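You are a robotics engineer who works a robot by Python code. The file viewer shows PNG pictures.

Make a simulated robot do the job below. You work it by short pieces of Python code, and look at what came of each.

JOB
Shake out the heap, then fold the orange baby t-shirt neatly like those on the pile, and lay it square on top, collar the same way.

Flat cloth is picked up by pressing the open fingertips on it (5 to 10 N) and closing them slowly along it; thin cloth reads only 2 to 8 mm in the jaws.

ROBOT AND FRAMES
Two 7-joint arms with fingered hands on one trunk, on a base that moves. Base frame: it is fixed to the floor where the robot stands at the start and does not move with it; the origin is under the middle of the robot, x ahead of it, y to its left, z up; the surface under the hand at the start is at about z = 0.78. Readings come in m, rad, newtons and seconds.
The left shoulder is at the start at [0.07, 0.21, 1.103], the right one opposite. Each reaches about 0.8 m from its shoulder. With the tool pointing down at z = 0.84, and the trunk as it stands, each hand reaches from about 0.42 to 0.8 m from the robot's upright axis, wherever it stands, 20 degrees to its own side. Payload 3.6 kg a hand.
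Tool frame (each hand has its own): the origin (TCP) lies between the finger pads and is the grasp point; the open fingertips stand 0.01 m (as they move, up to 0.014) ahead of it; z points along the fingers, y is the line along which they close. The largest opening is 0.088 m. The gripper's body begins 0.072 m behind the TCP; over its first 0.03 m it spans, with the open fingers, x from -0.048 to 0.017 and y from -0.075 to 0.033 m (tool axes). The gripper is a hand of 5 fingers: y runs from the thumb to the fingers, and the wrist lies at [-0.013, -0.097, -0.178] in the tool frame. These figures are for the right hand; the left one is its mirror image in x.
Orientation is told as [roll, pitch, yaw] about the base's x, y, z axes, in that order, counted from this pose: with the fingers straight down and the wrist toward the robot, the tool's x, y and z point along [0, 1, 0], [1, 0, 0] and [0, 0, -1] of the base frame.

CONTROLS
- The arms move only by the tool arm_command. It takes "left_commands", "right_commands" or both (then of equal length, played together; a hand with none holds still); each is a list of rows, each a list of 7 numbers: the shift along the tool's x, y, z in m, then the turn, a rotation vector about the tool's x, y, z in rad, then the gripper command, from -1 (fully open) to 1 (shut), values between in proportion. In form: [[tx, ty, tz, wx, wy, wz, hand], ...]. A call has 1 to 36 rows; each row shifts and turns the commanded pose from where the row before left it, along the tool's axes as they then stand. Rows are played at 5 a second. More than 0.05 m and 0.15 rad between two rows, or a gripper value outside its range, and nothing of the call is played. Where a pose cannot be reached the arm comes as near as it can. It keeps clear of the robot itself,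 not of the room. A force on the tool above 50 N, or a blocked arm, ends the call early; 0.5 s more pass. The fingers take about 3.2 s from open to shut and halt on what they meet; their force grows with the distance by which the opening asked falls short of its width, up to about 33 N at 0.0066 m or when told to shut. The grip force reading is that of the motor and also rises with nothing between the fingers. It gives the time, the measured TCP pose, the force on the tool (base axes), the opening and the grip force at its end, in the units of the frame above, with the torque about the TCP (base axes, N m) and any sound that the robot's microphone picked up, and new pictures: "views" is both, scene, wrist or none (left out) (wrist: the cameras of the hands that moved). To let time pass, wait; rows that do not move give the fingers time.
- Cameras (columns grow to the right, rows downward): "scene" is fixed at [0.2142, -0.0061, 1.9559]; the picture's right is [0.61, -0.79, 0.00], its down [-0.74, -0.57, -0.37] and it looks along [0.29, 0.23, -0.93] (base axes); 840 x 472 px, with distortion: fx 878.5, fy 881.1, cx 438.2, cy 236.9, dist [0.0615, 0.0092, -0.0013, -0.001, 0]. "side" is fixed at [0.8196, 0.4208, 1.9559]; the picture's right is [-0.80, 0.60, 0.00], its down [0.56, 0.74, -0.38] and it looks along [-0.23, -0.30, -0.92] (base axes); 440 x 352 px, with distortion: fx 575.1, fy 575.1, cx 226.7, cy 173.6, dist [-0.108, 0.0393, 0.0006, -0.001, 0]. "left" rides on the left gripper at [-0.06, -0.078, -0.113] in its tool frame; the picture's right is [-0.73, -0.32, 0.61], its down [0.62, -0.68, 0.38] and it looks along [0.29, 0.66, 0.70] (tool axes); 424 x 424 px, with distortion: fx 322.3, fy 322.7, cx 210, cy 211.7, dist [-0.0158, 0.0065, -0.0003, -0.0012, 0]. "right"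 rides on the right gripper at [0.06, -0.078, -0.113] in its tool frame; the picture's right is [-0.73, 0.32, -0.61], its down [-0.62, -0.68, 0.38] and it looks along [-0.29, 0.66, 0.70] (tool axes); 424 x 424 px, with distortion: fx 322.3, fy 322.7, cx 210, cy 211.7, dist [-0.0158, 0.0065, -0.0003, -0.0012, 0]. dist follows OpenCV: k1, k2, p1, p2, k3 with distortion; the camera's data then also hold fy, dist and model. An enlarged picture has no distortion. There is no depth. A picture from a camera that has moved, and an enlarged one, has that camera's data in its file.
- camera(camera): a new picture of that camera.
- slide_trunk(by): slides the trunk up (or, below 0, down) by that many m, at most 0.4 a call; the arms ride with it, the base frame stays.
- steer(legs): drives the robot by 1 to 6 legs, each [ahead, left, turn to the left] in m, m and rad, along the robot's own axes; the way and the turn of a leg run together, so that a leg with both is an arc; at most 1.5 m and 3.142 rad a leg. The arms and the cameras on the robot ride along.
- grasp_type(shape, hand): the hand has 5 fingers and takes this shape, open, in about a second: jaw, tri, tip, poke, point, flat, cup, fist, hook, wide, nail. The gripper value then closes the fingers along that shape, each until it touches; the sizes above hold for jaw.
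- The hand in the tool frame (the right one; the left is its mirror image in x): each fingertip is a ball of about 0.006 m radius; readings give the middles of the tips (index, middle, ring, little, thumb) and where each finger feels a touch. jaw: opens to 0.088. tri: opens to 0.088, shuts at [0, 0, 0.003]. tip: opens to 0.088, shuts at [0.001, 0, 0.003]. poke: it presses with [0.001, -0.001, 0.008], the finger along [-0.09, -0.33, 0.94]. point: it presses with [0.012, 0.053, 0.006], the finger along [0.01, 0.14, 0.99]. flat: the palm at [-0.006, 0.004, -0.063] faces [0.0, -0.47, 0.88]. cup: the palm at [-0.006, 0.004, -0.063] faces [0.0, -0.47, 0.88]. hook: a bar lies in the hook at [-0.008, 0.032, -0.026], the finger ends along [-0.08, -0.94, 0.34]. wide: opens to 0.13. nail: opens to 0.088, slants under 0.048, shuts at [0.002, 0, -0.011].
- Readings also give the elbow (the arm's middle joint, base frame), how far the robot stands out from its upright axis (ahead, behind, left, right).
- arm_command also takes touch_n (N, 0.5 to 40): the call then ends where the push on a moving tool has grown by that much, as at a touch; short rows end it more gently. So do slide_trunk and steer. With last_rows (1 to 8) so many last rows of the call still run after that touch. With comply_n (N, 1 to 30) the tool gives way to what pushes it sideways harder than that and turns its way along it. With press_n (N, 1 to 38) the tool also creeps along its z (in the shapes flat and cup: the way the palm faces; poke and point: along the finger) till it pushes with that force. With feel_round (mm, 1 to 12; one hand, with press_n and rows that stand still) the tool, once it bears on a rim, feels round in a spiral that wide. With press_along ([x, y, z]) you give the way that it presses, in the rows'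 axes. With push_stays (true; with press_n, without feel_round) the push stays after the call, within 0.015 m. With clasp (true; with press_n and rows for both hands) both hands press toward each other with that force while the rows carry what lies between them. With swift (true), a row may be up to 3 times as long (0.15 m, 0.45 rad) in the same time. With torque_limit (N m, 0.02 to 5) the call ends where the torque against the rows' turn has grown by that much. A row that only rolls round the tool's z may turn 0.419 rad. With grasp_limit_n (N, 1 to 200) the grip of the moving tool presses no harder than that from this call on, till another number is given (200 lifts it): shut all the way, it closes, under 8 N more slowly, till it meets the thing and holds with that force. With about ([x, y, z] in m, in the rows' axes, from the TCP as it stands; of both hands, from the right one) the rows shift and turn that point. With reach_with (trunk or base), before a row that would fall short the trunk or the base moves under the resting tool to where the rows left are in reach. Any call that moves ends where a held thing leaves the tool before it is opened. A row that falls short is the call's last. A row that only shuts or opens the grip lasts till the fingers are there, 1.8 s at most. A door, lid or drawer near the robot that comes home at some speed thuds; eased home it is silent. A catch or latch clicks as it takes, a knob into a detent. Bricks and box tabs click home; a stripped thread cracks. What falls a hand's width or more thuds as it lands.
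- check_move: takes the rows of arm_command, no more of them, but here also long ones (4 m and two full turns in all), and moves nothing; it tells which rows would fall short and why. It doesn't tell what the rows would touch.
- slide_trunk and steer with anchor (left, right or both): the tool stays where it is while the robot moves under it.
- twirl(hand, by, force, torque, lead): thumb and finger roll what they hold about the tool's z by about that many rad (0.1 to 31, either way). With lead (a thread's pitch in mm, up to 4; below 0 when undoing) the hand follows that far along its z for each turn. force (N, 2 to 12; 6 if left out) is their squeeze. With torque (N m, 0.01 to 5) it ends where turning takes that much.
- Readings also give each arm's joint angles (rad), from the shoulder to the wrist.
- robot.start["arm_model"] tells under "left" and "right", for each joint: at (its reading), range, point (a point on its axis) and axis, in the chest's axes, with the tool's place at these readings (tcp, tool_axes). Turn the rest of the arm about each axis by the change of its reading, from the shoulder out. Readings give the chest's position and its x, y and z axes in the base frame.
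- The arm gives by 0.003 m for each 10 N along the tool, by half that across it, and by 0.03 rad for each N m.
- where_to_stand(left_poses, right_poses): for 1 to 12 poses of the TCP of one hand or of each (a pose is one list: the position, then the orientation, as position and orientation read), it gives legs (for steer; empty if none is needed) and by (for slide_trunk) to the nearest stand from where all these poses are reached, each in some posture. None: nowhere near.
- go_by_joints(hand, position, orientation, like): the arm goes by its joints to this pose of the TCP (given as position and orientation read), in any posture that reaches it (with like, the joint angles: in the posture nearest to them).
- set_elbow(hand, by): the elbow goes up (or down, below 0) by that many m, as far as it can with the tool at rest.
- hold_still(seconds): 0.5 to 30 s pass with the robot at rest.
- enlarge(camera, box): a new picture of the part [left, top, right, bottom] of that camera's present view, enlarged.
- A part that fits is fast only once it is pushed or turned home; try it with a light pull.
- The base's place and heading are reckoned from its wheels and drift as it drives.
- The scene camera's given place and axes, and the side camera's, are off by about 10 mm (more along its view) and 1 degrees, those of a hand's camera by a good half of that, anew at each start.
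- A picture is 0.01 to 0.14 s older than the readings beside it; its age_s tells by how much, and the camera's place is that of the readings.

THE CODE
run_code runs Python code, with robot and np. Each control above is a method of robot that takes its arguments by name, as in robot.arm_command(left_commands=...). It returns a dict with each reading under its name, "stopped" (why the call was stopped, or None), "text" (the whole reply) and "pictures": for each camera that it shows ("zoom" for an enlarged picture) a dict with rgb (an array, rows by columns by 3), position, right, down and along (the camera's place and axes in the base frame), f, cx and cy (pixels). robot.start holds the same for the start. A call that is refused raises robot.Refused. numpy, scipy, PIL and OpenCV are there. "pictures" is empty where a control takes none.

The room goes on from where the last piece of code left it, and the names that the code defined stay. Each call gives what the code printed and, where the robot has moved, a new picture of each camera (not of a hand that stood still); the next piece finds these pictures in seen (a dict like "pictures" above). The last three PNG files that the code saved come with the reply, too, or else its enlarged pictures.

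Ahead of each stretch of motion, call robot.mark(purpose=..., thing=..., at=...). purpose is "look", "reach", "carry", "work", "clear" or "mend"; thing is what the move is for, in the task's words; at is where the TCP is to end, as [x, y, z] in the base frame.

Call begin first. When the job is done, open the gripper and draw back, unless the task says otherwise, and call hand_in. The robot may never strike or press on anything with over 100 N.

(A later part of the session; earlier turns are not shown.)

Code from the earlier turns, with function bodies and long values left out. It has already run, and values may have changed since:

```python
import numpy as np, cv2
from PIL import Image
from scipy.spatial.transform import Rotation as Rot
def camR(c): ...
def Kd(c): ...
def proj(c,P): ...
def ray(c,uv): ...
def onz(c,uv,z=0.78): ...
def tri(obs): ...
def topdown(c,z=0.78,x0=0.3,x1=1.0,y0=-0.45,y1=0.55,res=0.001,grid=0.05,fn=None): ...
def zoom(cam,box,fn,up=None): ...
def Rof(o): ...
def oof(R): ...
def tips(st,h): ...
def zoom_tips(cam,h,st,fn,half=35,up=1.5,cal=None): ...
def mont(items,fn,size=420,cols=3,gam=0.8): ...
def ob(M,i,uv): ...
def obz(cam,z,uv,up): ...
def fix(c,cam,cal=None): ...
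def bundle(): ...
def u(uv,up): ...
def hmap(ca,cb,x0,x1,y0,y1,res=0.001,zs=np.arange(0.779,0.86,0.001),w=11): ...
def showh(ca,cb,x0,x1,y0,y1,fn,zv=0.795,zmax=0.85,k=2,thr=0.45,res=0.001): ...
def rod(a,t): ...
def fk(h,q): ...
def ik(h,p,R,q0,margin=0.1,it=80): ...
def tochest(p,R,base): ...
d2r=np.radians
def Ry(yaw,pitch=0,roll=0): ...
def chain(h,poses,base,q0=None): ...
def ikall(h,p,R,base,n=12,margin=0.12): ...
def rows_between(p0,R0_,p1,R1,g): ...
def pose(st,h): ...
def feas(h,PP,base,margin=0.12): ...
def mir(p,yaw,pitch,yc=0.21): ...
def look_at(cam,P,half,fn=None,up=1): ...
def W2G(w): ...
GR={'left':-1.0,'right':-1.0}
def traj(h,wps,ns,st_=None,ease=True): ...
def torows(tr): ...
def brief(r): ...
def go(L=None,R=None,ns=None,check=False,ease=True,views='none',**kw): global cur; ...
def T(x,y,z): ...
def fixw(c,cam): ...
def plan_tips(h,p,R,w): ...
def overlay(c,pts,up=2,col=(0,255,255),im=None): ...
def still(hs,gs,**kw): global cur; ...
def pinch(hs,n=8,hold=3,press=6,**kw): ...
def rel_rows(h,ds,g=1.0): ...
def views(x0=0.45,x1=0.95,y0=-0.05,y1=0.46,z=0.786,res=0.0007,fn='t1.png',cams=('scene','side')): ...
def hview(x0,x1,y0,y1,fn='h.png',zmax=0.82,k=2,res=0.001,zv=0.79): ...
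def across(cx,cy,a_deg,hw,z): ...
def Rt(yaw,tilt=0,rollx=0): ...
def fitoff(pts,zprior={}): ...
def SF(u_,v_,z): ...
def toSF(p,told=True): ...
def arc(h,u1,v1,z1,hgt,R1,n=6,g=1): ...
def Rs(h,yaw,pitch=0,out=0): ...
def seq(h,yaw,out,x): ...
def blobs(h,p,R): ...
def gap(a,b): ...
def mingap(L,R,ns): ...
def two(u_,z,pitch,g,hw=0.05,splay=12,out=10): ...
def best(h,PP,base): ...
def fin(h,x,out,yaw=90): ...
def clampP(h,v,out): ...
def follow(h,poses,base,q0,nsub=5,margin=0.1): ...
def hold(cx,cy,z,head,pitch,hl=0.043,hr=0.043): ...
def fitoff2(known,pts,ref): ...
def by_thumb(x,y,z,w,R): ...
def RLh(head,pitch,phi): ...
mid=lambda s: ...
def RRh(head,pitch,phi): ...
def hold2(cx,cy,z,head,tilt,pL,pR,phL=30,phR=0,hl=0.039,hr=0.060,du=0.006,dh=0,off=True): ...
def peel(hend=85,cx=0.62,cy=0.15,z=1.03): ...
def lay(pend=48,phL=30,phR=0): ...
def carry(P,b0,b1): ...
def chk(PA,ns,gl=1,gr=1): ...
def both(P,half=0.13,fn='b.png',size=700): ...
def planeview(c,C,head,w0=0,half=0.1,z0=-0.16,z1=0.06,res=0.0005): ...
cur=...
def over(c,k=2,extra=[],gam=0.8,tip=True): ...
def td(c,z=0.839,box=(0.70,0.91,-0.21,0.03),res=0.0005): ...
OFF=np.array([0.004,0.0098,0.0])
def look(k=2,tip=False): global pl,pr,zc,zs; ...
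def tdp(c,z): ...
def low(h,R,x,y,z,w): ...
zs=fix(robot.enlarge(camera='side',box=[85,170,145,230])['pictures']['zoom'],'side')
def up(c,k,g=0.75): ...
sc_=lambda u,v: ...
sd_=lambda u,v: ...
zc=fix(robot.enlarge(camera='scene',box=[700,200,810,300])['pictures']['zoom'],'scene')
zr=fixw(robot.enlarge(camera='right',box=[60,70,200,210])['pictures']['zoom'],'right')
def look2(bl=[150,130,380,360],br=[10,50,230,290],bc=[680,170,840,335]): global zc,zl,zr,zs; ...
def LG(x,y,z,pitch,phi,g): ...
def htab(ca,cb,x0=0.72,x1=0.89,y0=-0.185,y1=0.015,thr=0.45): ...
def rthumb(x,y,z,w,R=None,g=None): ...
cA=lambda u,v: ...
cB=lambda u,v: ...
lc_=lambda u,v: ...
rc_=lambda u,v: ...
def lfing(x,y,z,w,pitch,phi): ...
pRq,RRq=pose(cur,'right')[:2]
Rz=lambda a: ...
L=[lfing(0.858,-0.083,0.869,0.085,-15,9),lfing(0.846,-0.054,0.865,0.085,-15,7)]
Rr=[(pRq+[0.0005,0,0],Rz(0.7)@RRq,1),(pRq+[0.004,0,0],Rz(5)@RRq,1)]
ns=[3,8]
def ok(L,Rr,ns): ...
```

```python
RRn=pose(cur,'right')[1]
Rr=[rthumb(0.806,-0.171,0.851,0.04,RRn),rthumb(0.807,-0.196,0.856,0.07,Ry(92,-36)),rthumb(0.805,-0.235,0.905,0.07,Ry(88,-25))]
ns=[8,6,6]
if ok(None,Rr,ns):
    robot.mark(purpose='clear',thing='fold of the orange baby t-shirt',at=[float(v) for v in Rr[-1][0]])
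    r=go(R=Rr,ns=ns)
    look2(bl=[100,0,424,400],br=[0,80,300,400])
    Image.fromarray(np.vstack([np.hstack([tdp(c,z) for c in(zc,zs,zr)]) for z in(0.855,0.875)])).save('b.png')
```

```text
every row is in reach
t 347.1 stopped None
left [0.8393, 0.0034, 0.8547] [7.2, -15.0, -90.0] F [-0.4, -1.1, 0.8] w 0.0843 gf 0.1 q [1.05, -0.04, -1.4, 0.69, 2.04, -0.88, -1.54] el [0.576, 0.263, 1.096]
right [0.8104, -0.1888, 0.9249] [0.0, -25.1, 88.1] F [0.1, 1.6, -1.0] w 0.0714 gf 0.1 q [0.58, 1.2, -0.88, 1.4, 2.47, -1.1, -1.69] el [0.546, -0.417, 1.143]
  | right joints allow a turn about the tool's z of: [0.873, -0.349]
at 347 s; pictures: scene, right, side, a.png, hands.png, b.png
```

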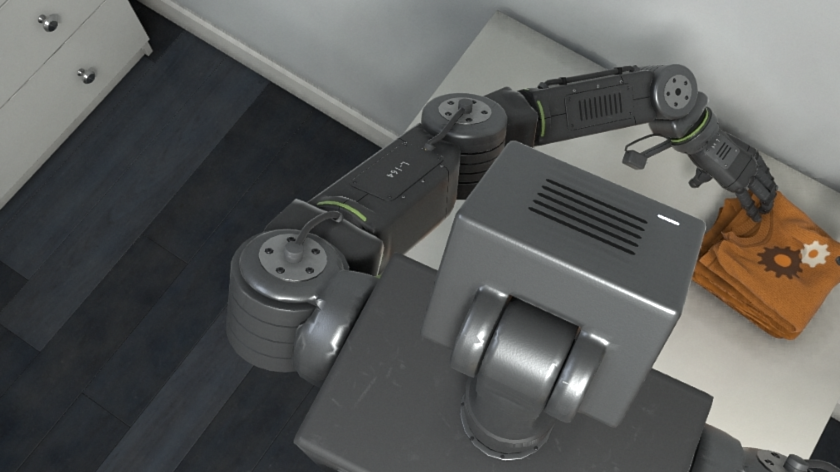

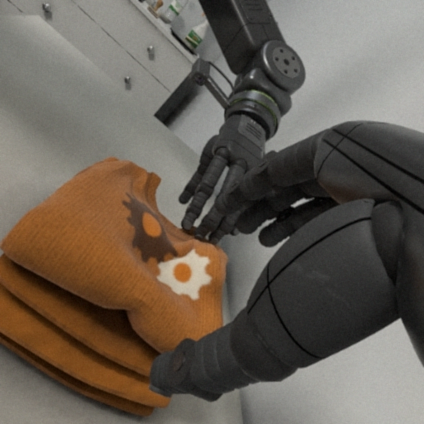

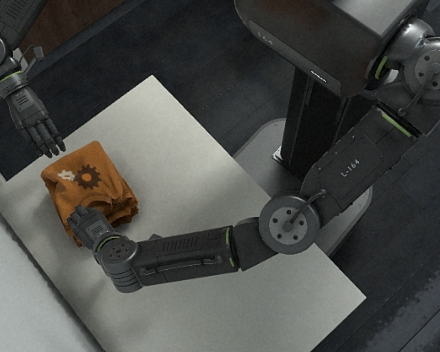

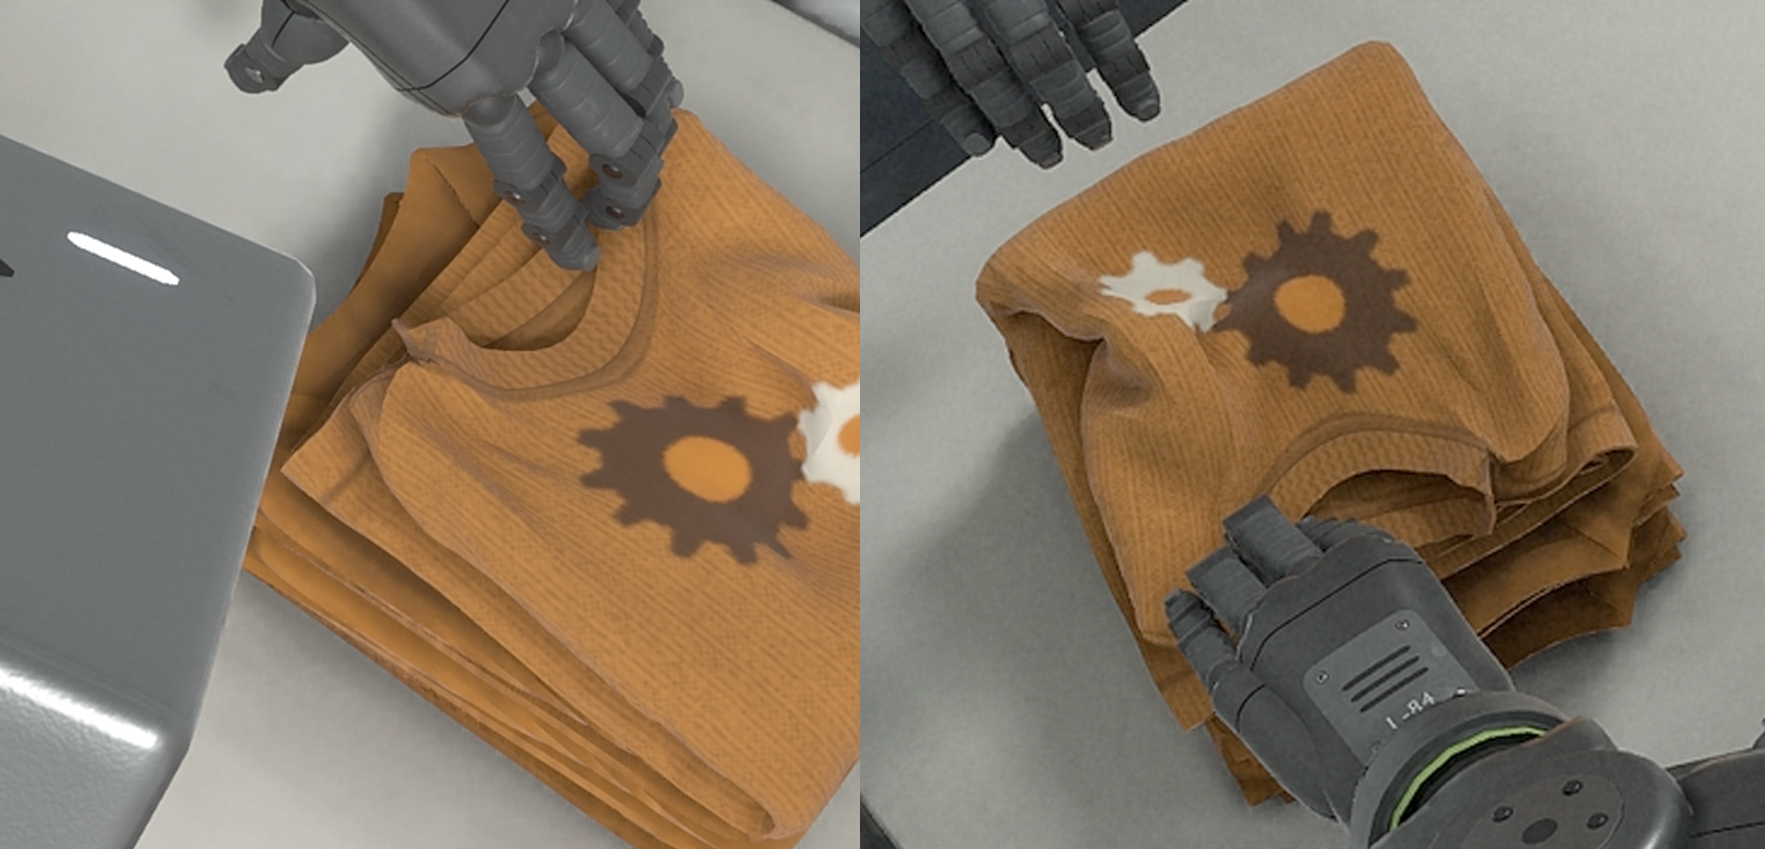

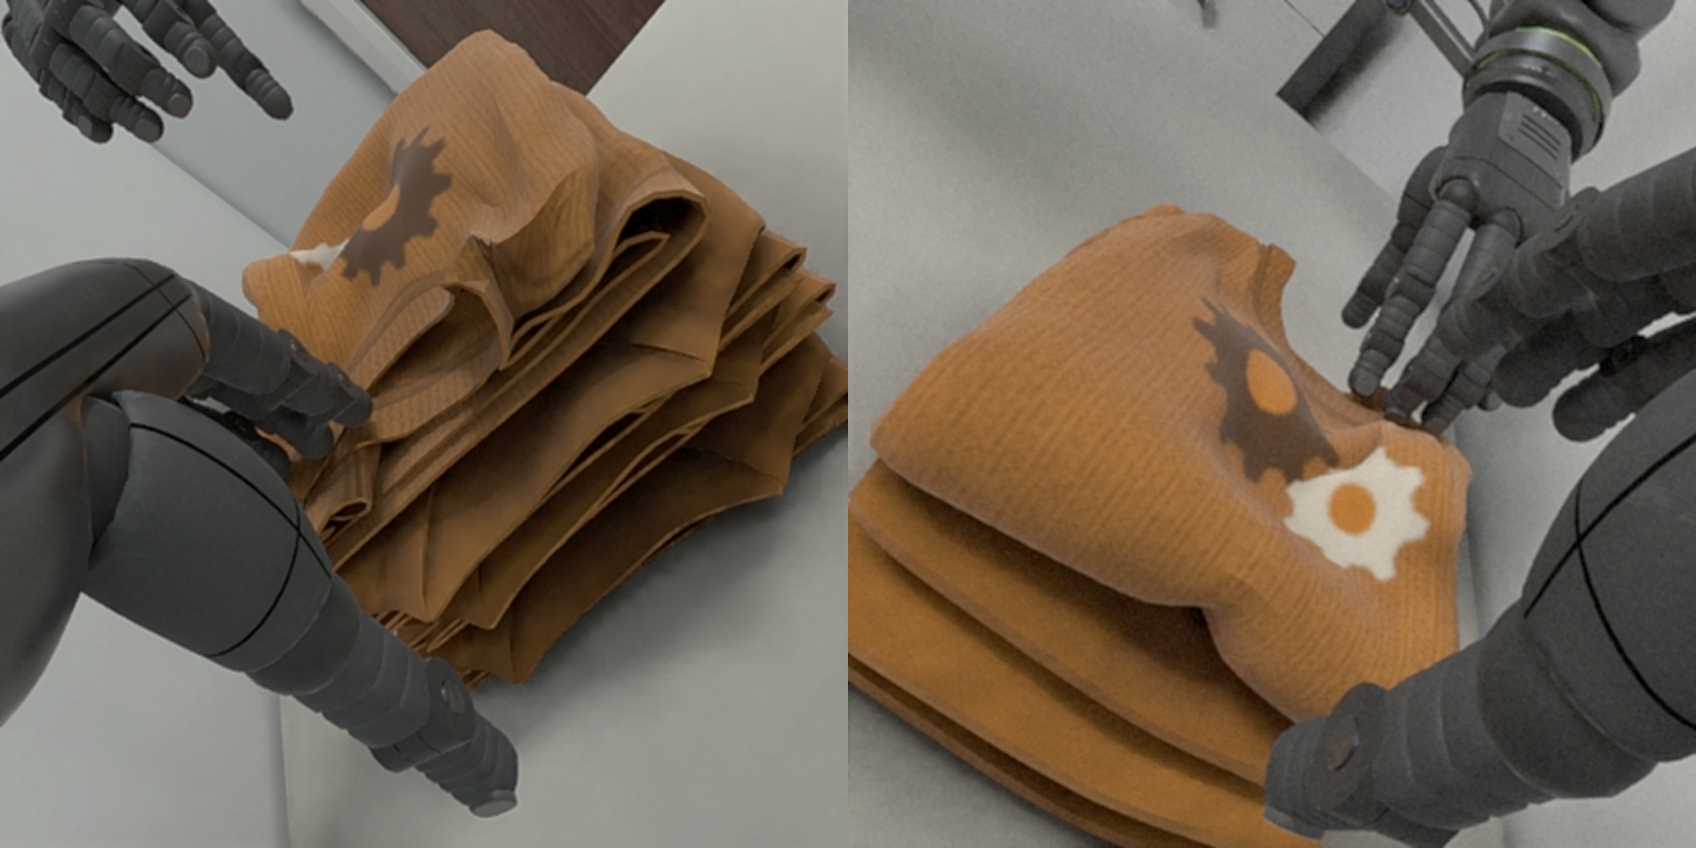

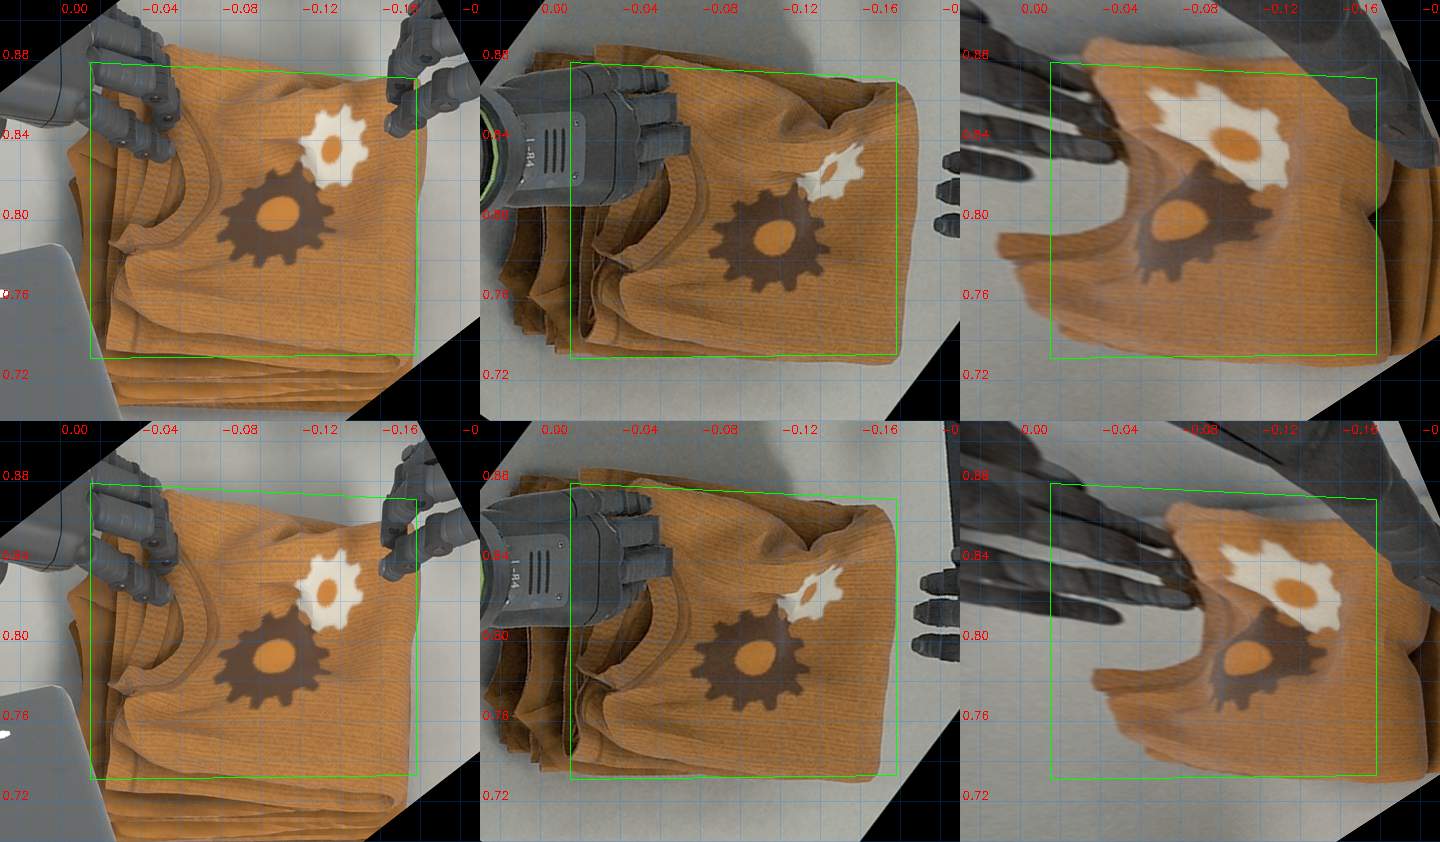

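```python
H,Q=htab(zc,zs,y0=-0.195,y1=0.005,thr=0.5)
def rfing(x,y,z,w,pitch,yaw=90,phi=0):
    R=Ry(yaw,pitch)@Rot.from_euler('y',d2r(phi)).as_matrix(); return (T(x,y,z)-R@np.array([-0.009,w/2+0.006,0.003]),R,W2G(w))
Rr=[rfing(0.848,-0.168,0.905,0.07,-15,88),rfing(0.850,-0.167,0.862,0.07,-12,88),rfing(0.850,-0.167,0.862,0.07,-12,88),rfing(0.850,-0.167,0.862,0.07,-12,88)]
L=[lfing(0.850,-0.062,0.892,0.085,-16,9),lfing(0.861,-0.093,0.893,0.085,-17,12),lfing(0.862,-0.091,0.866,0.085,-17,12),lfing(0.855,-0.062,0.862,0.085,-16,8)]
ns=[4,5,4,7]
print(ok(L,Rr,ns),mingap(L,Rr,ns))
```

```text
y     0  -10  -20  -30  -40  -50  -60  -70  -80  -90 -100 -110 -120 -130 -140 -150 -160 -170 -180 -190
0.885    -    -   26    -   43   30   17   40   39   18   18   15   12   46    -   60    -    7    -    -
0.875   32    -    -    -   51   34   12   -4    -    -    -   42   55   52   16   13    -    -    -    -
0.865    -    -    -    -   66   50   36   15    -    -    -    -   61   57    -   22    -    -    -   66
0.855    5    7    -    -   45   50   48   31   33   38   44   43    -    -    -    -    -    -    3    -
0.845    -    -    -    -    -   66   52   32   34   38   46   47   46   48   39   37    -   48   28    -
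0.835   11    -    -    -    -    -   62   39   32   35   49   55   52   50   50   37    -    -   30   28
0.825    -   44   42    -    -    -   22   26   25   32   46   47   47   21   35   34   32   31   30   24
0.815    -    -    -    -    -   22   21   22   26   28   33   36   36   28   31   32   34   33   30   22
0.805   39   42    5   31    -   22   22    0   29   30   35   36   34   29   28   29   37   35   32   20
0.795   39   37    5    -    -   24   24   26   30   32   37   37   35   30   29   34   40   35   30   18
0.785   45   29    4    -    -   47   26   28   31   33   37   37   37   35   34   39   37   33   32   18
0.775   47   20    2   52   33   32   29   30   33   35   39   39   40   40   40   41   32   31   28   16
0.765    -   11    1   35   33   31   30   32   34   37   39   40   40   40   41   42   56   26   25   12
0.755    -   11    3   21   23   34   35   36   37   38   38   39   39   40   40   40    -   26   25   13
0.745    -    -   20   20   20   22   22   24   40   39   39   39   39   39   39    -    -   26   24   26
0.735    -    -    -    9    9    -   66   66   66   64   61   53   51   59   58    -    -   30   29   27
0.725    -    -    -    -   13   13   12   12    -    -    -   58    -    -    -    -    -    -   31   29
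every row is in reach
True 0.099
at 347 s; pictures: scene, side
```

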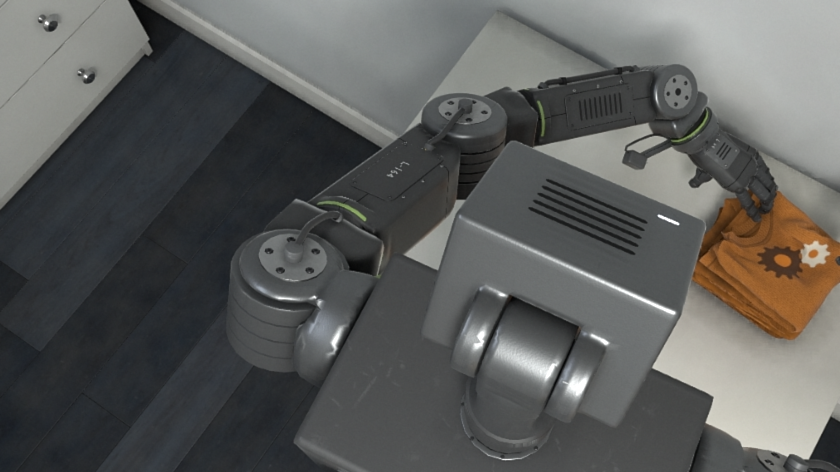

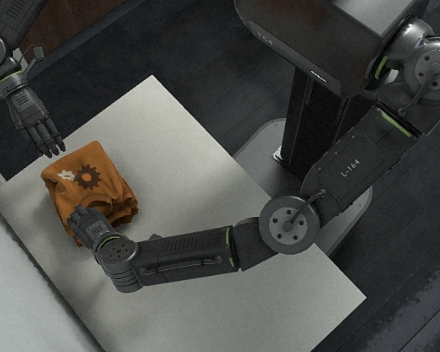

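```python
pin=rfing(0.850,-0.168,0.859,0.07,-12,88)
Rr=[rfing(0.848,-0.170,0.903,0.07,-15,88),pin,pin,pin]
L=[lfing(0.851,-0.064,0.894,0.085,-16,9),lfing(0.861,-0.095,0.897,0.085,-17,12),lfing(0.862,-0.092,0.867,0.085,-17,12),lfing(0.857,-0.060,0.862,0.085,-16,8)]
ns=[4,6,4,7]
if ok(L,Rr,ns):
    robot.mark(purpose='mend',thing='orange baby t-shirt',at=[float(v) for v in L[-1][0]])
    r=go(L=L,R=Rr,ns=ns)
    print(np.round(tips(cur,'left')-OFF,4)); print(np.round(tips(cur,'right')-OFF,4))
    look2(bl=[100,0,424,400],br=[0,60,330,400])
    Image.fromarray(np.vstack([np.hstack([tdp(c,z) for c in(zc,zs,zr)]) for z in(0.855,0.875)])).save('b.png')
```

```text
every row is in reach
t 352.7 stopped None
left [0.8509, -0.0033, 0.8506] [7.9, -16.2, -89.8] F [0.1, -0.6, 0.6] w 0.0843 gf 0.0 q [1.04, -0.14, -1.3, 0.5, 2.01, -0.93, -1.66] el [0.5771, 0.233, 1.097]
right [0.8439, -0.199, 0.8533] [0.1, -12.0, 88.2] F [-0.7, -0.1, 1.9] w 0.0714 gf 0.1 q [0.7, 1.01, -0.98, 1.15, 2.17, -1.12, -1.64] el [0.58, -0.378, 1.113]
  | left joints allow a turn about the tool's z of: [0.0, -0.524]
  | right joints allow a turn about the tool's z of: [0.698, -0.349]
[[ 0.8421 -0.059   0.8596]
 [ 0.8576 -0.06    0.8623]
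 [ 0.87   -0.0588  0.8678]
 [ 0.8811 -0.0528  0.8824]
 [ 0.8469  0.0333  0.8351]]
[[ 0.8362 -0.1676  0.8594]
 [ 0.8498 -0.1694  0.8575]
 [ 0.8648 -0.1696  0.861 ]
 [ 0.8768 -0.1711  0.8737]
 [ 0.8386 -0.2479  0.8417]]
at 353 s; pictures: scene, right, left, side, a.png, hands.png, b.png
```

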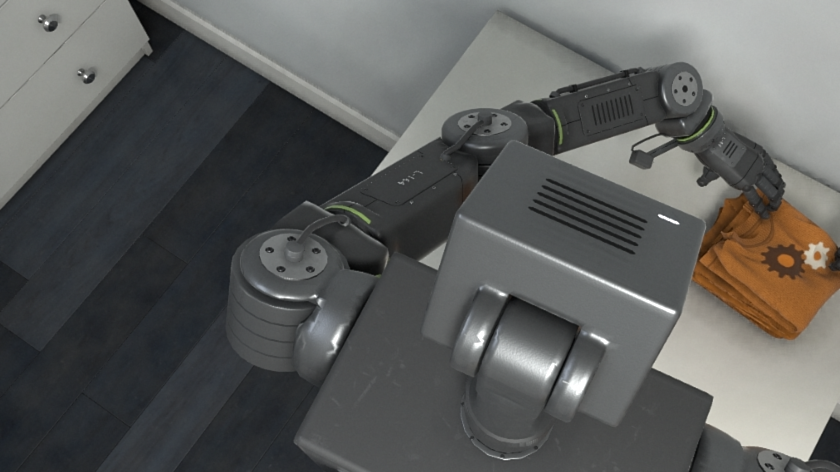

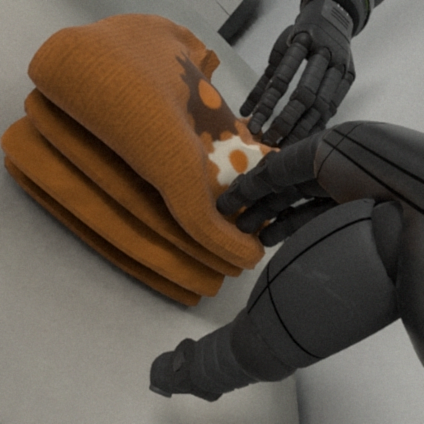

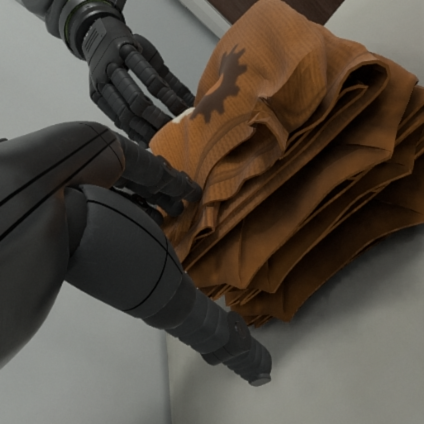

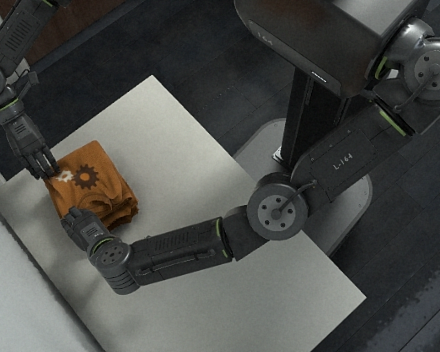

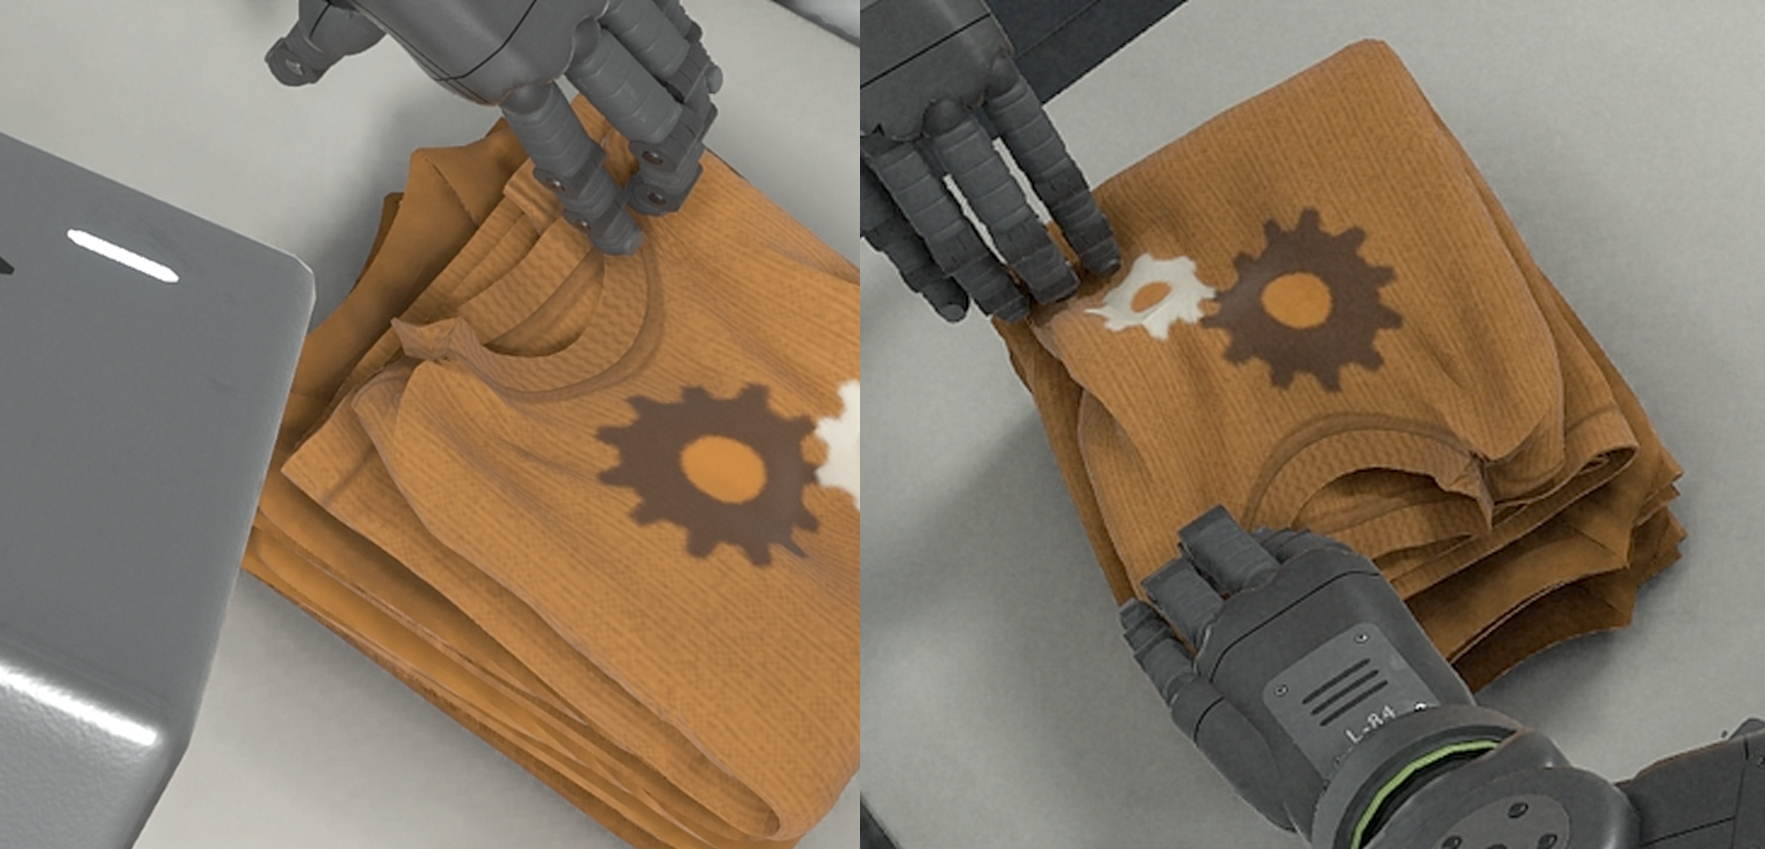

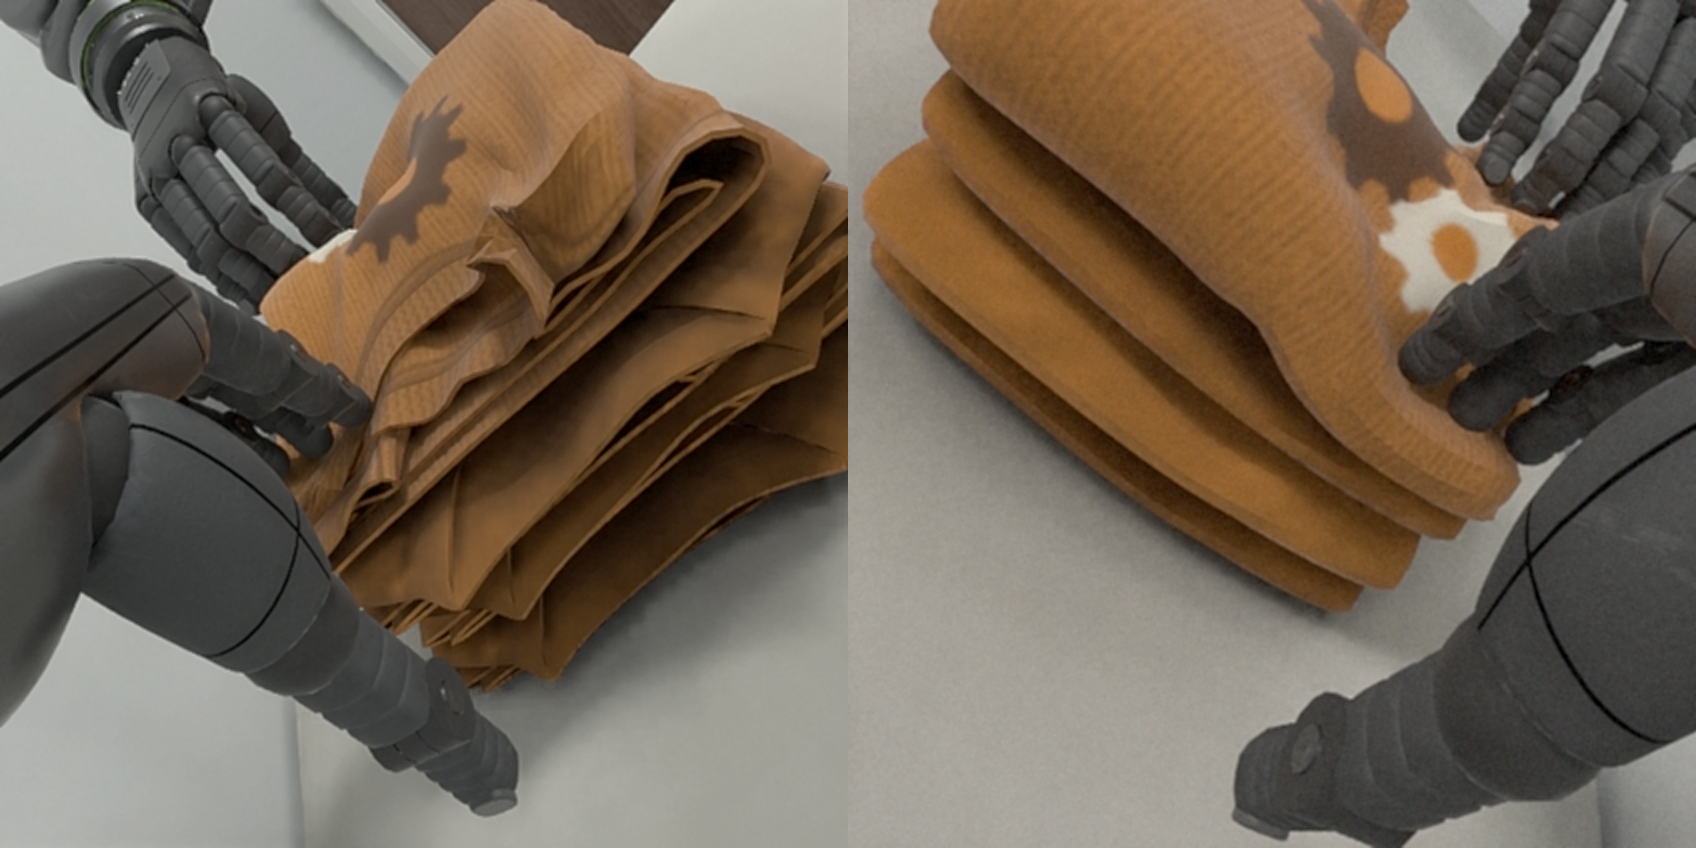

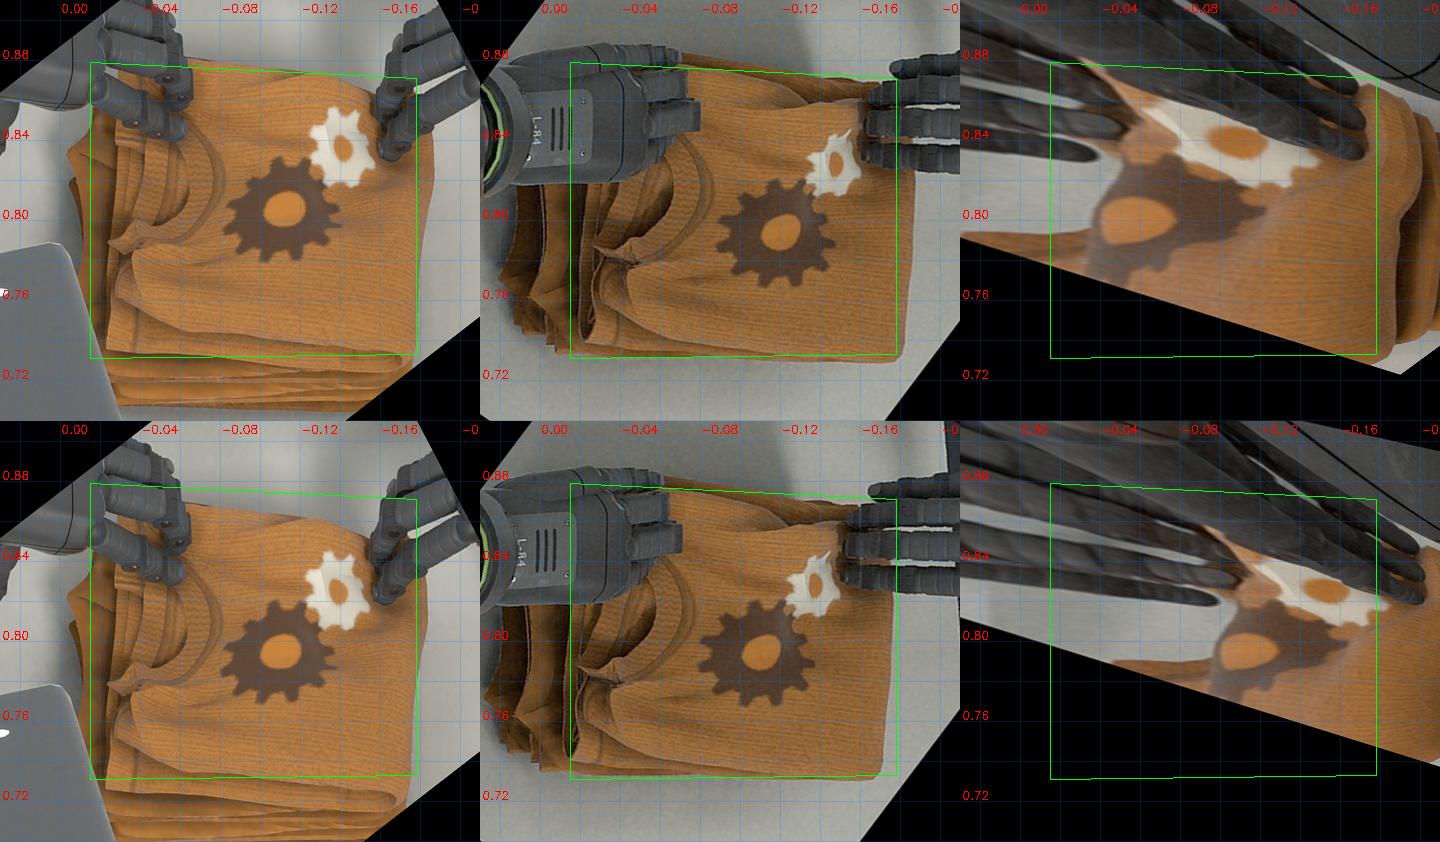

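```python
pLq,RLq=pose(cur,'left')[:2]; pRq,RRq=pose(cur,'right')[:2]
L=[(pLq+[-0.006,0.016,-0.001],RLq,GR['left'])]; Rr=[(pRq+[0.002,0.015,0.0005],RRq,GR['right'])]
if ok(L,Rr,[7]):
    robot.mark(purpose='work',thing='orange baby t-shirt',at=[float(v) for v in L[-1][0]])
    r=go(L=L,R=Rr,ns=[7])
    look2(bl=[100,0,424,400],br=[0,0,330,330])
    Image.fromarray(np.vstack([np.hstack([tdp(c,z) for c in(zc,zs,zr)]) for z in(0.852,0.872)])).save('b.png')
```

```text
every row is in reach
t 354.5 stopped None
left [0.8448, 0.0125, 0.85] [7.9, -16.2, -89.8] F [0.1, -0.7, 0.6] w 0.0843 gf 0.0 q [1.04, -0.04, -1.38, 0.65, 2.07, -0.89, -1.61] el [0.575, 0.262, 1.093]
right [0.8455, -0.1843, 0.8537] [0.2, -12.0, 88.2] F [-0.3, 0.0, 0.7] w 0.0714 gf 0.0 q [0.71, 1.0, -0.98, 1.17, 2.15, -1.1, -1.6] el [0.583, -0.375, 1.111]
  | left joints allow a turn about the tool's z of: [0.0, -0.524]
  | right joints allow a turn about the tool's z of: [0.698, -0.524]
at 355 s; pictures: scene, right, left, side, a.png, hands.png, b.png
```

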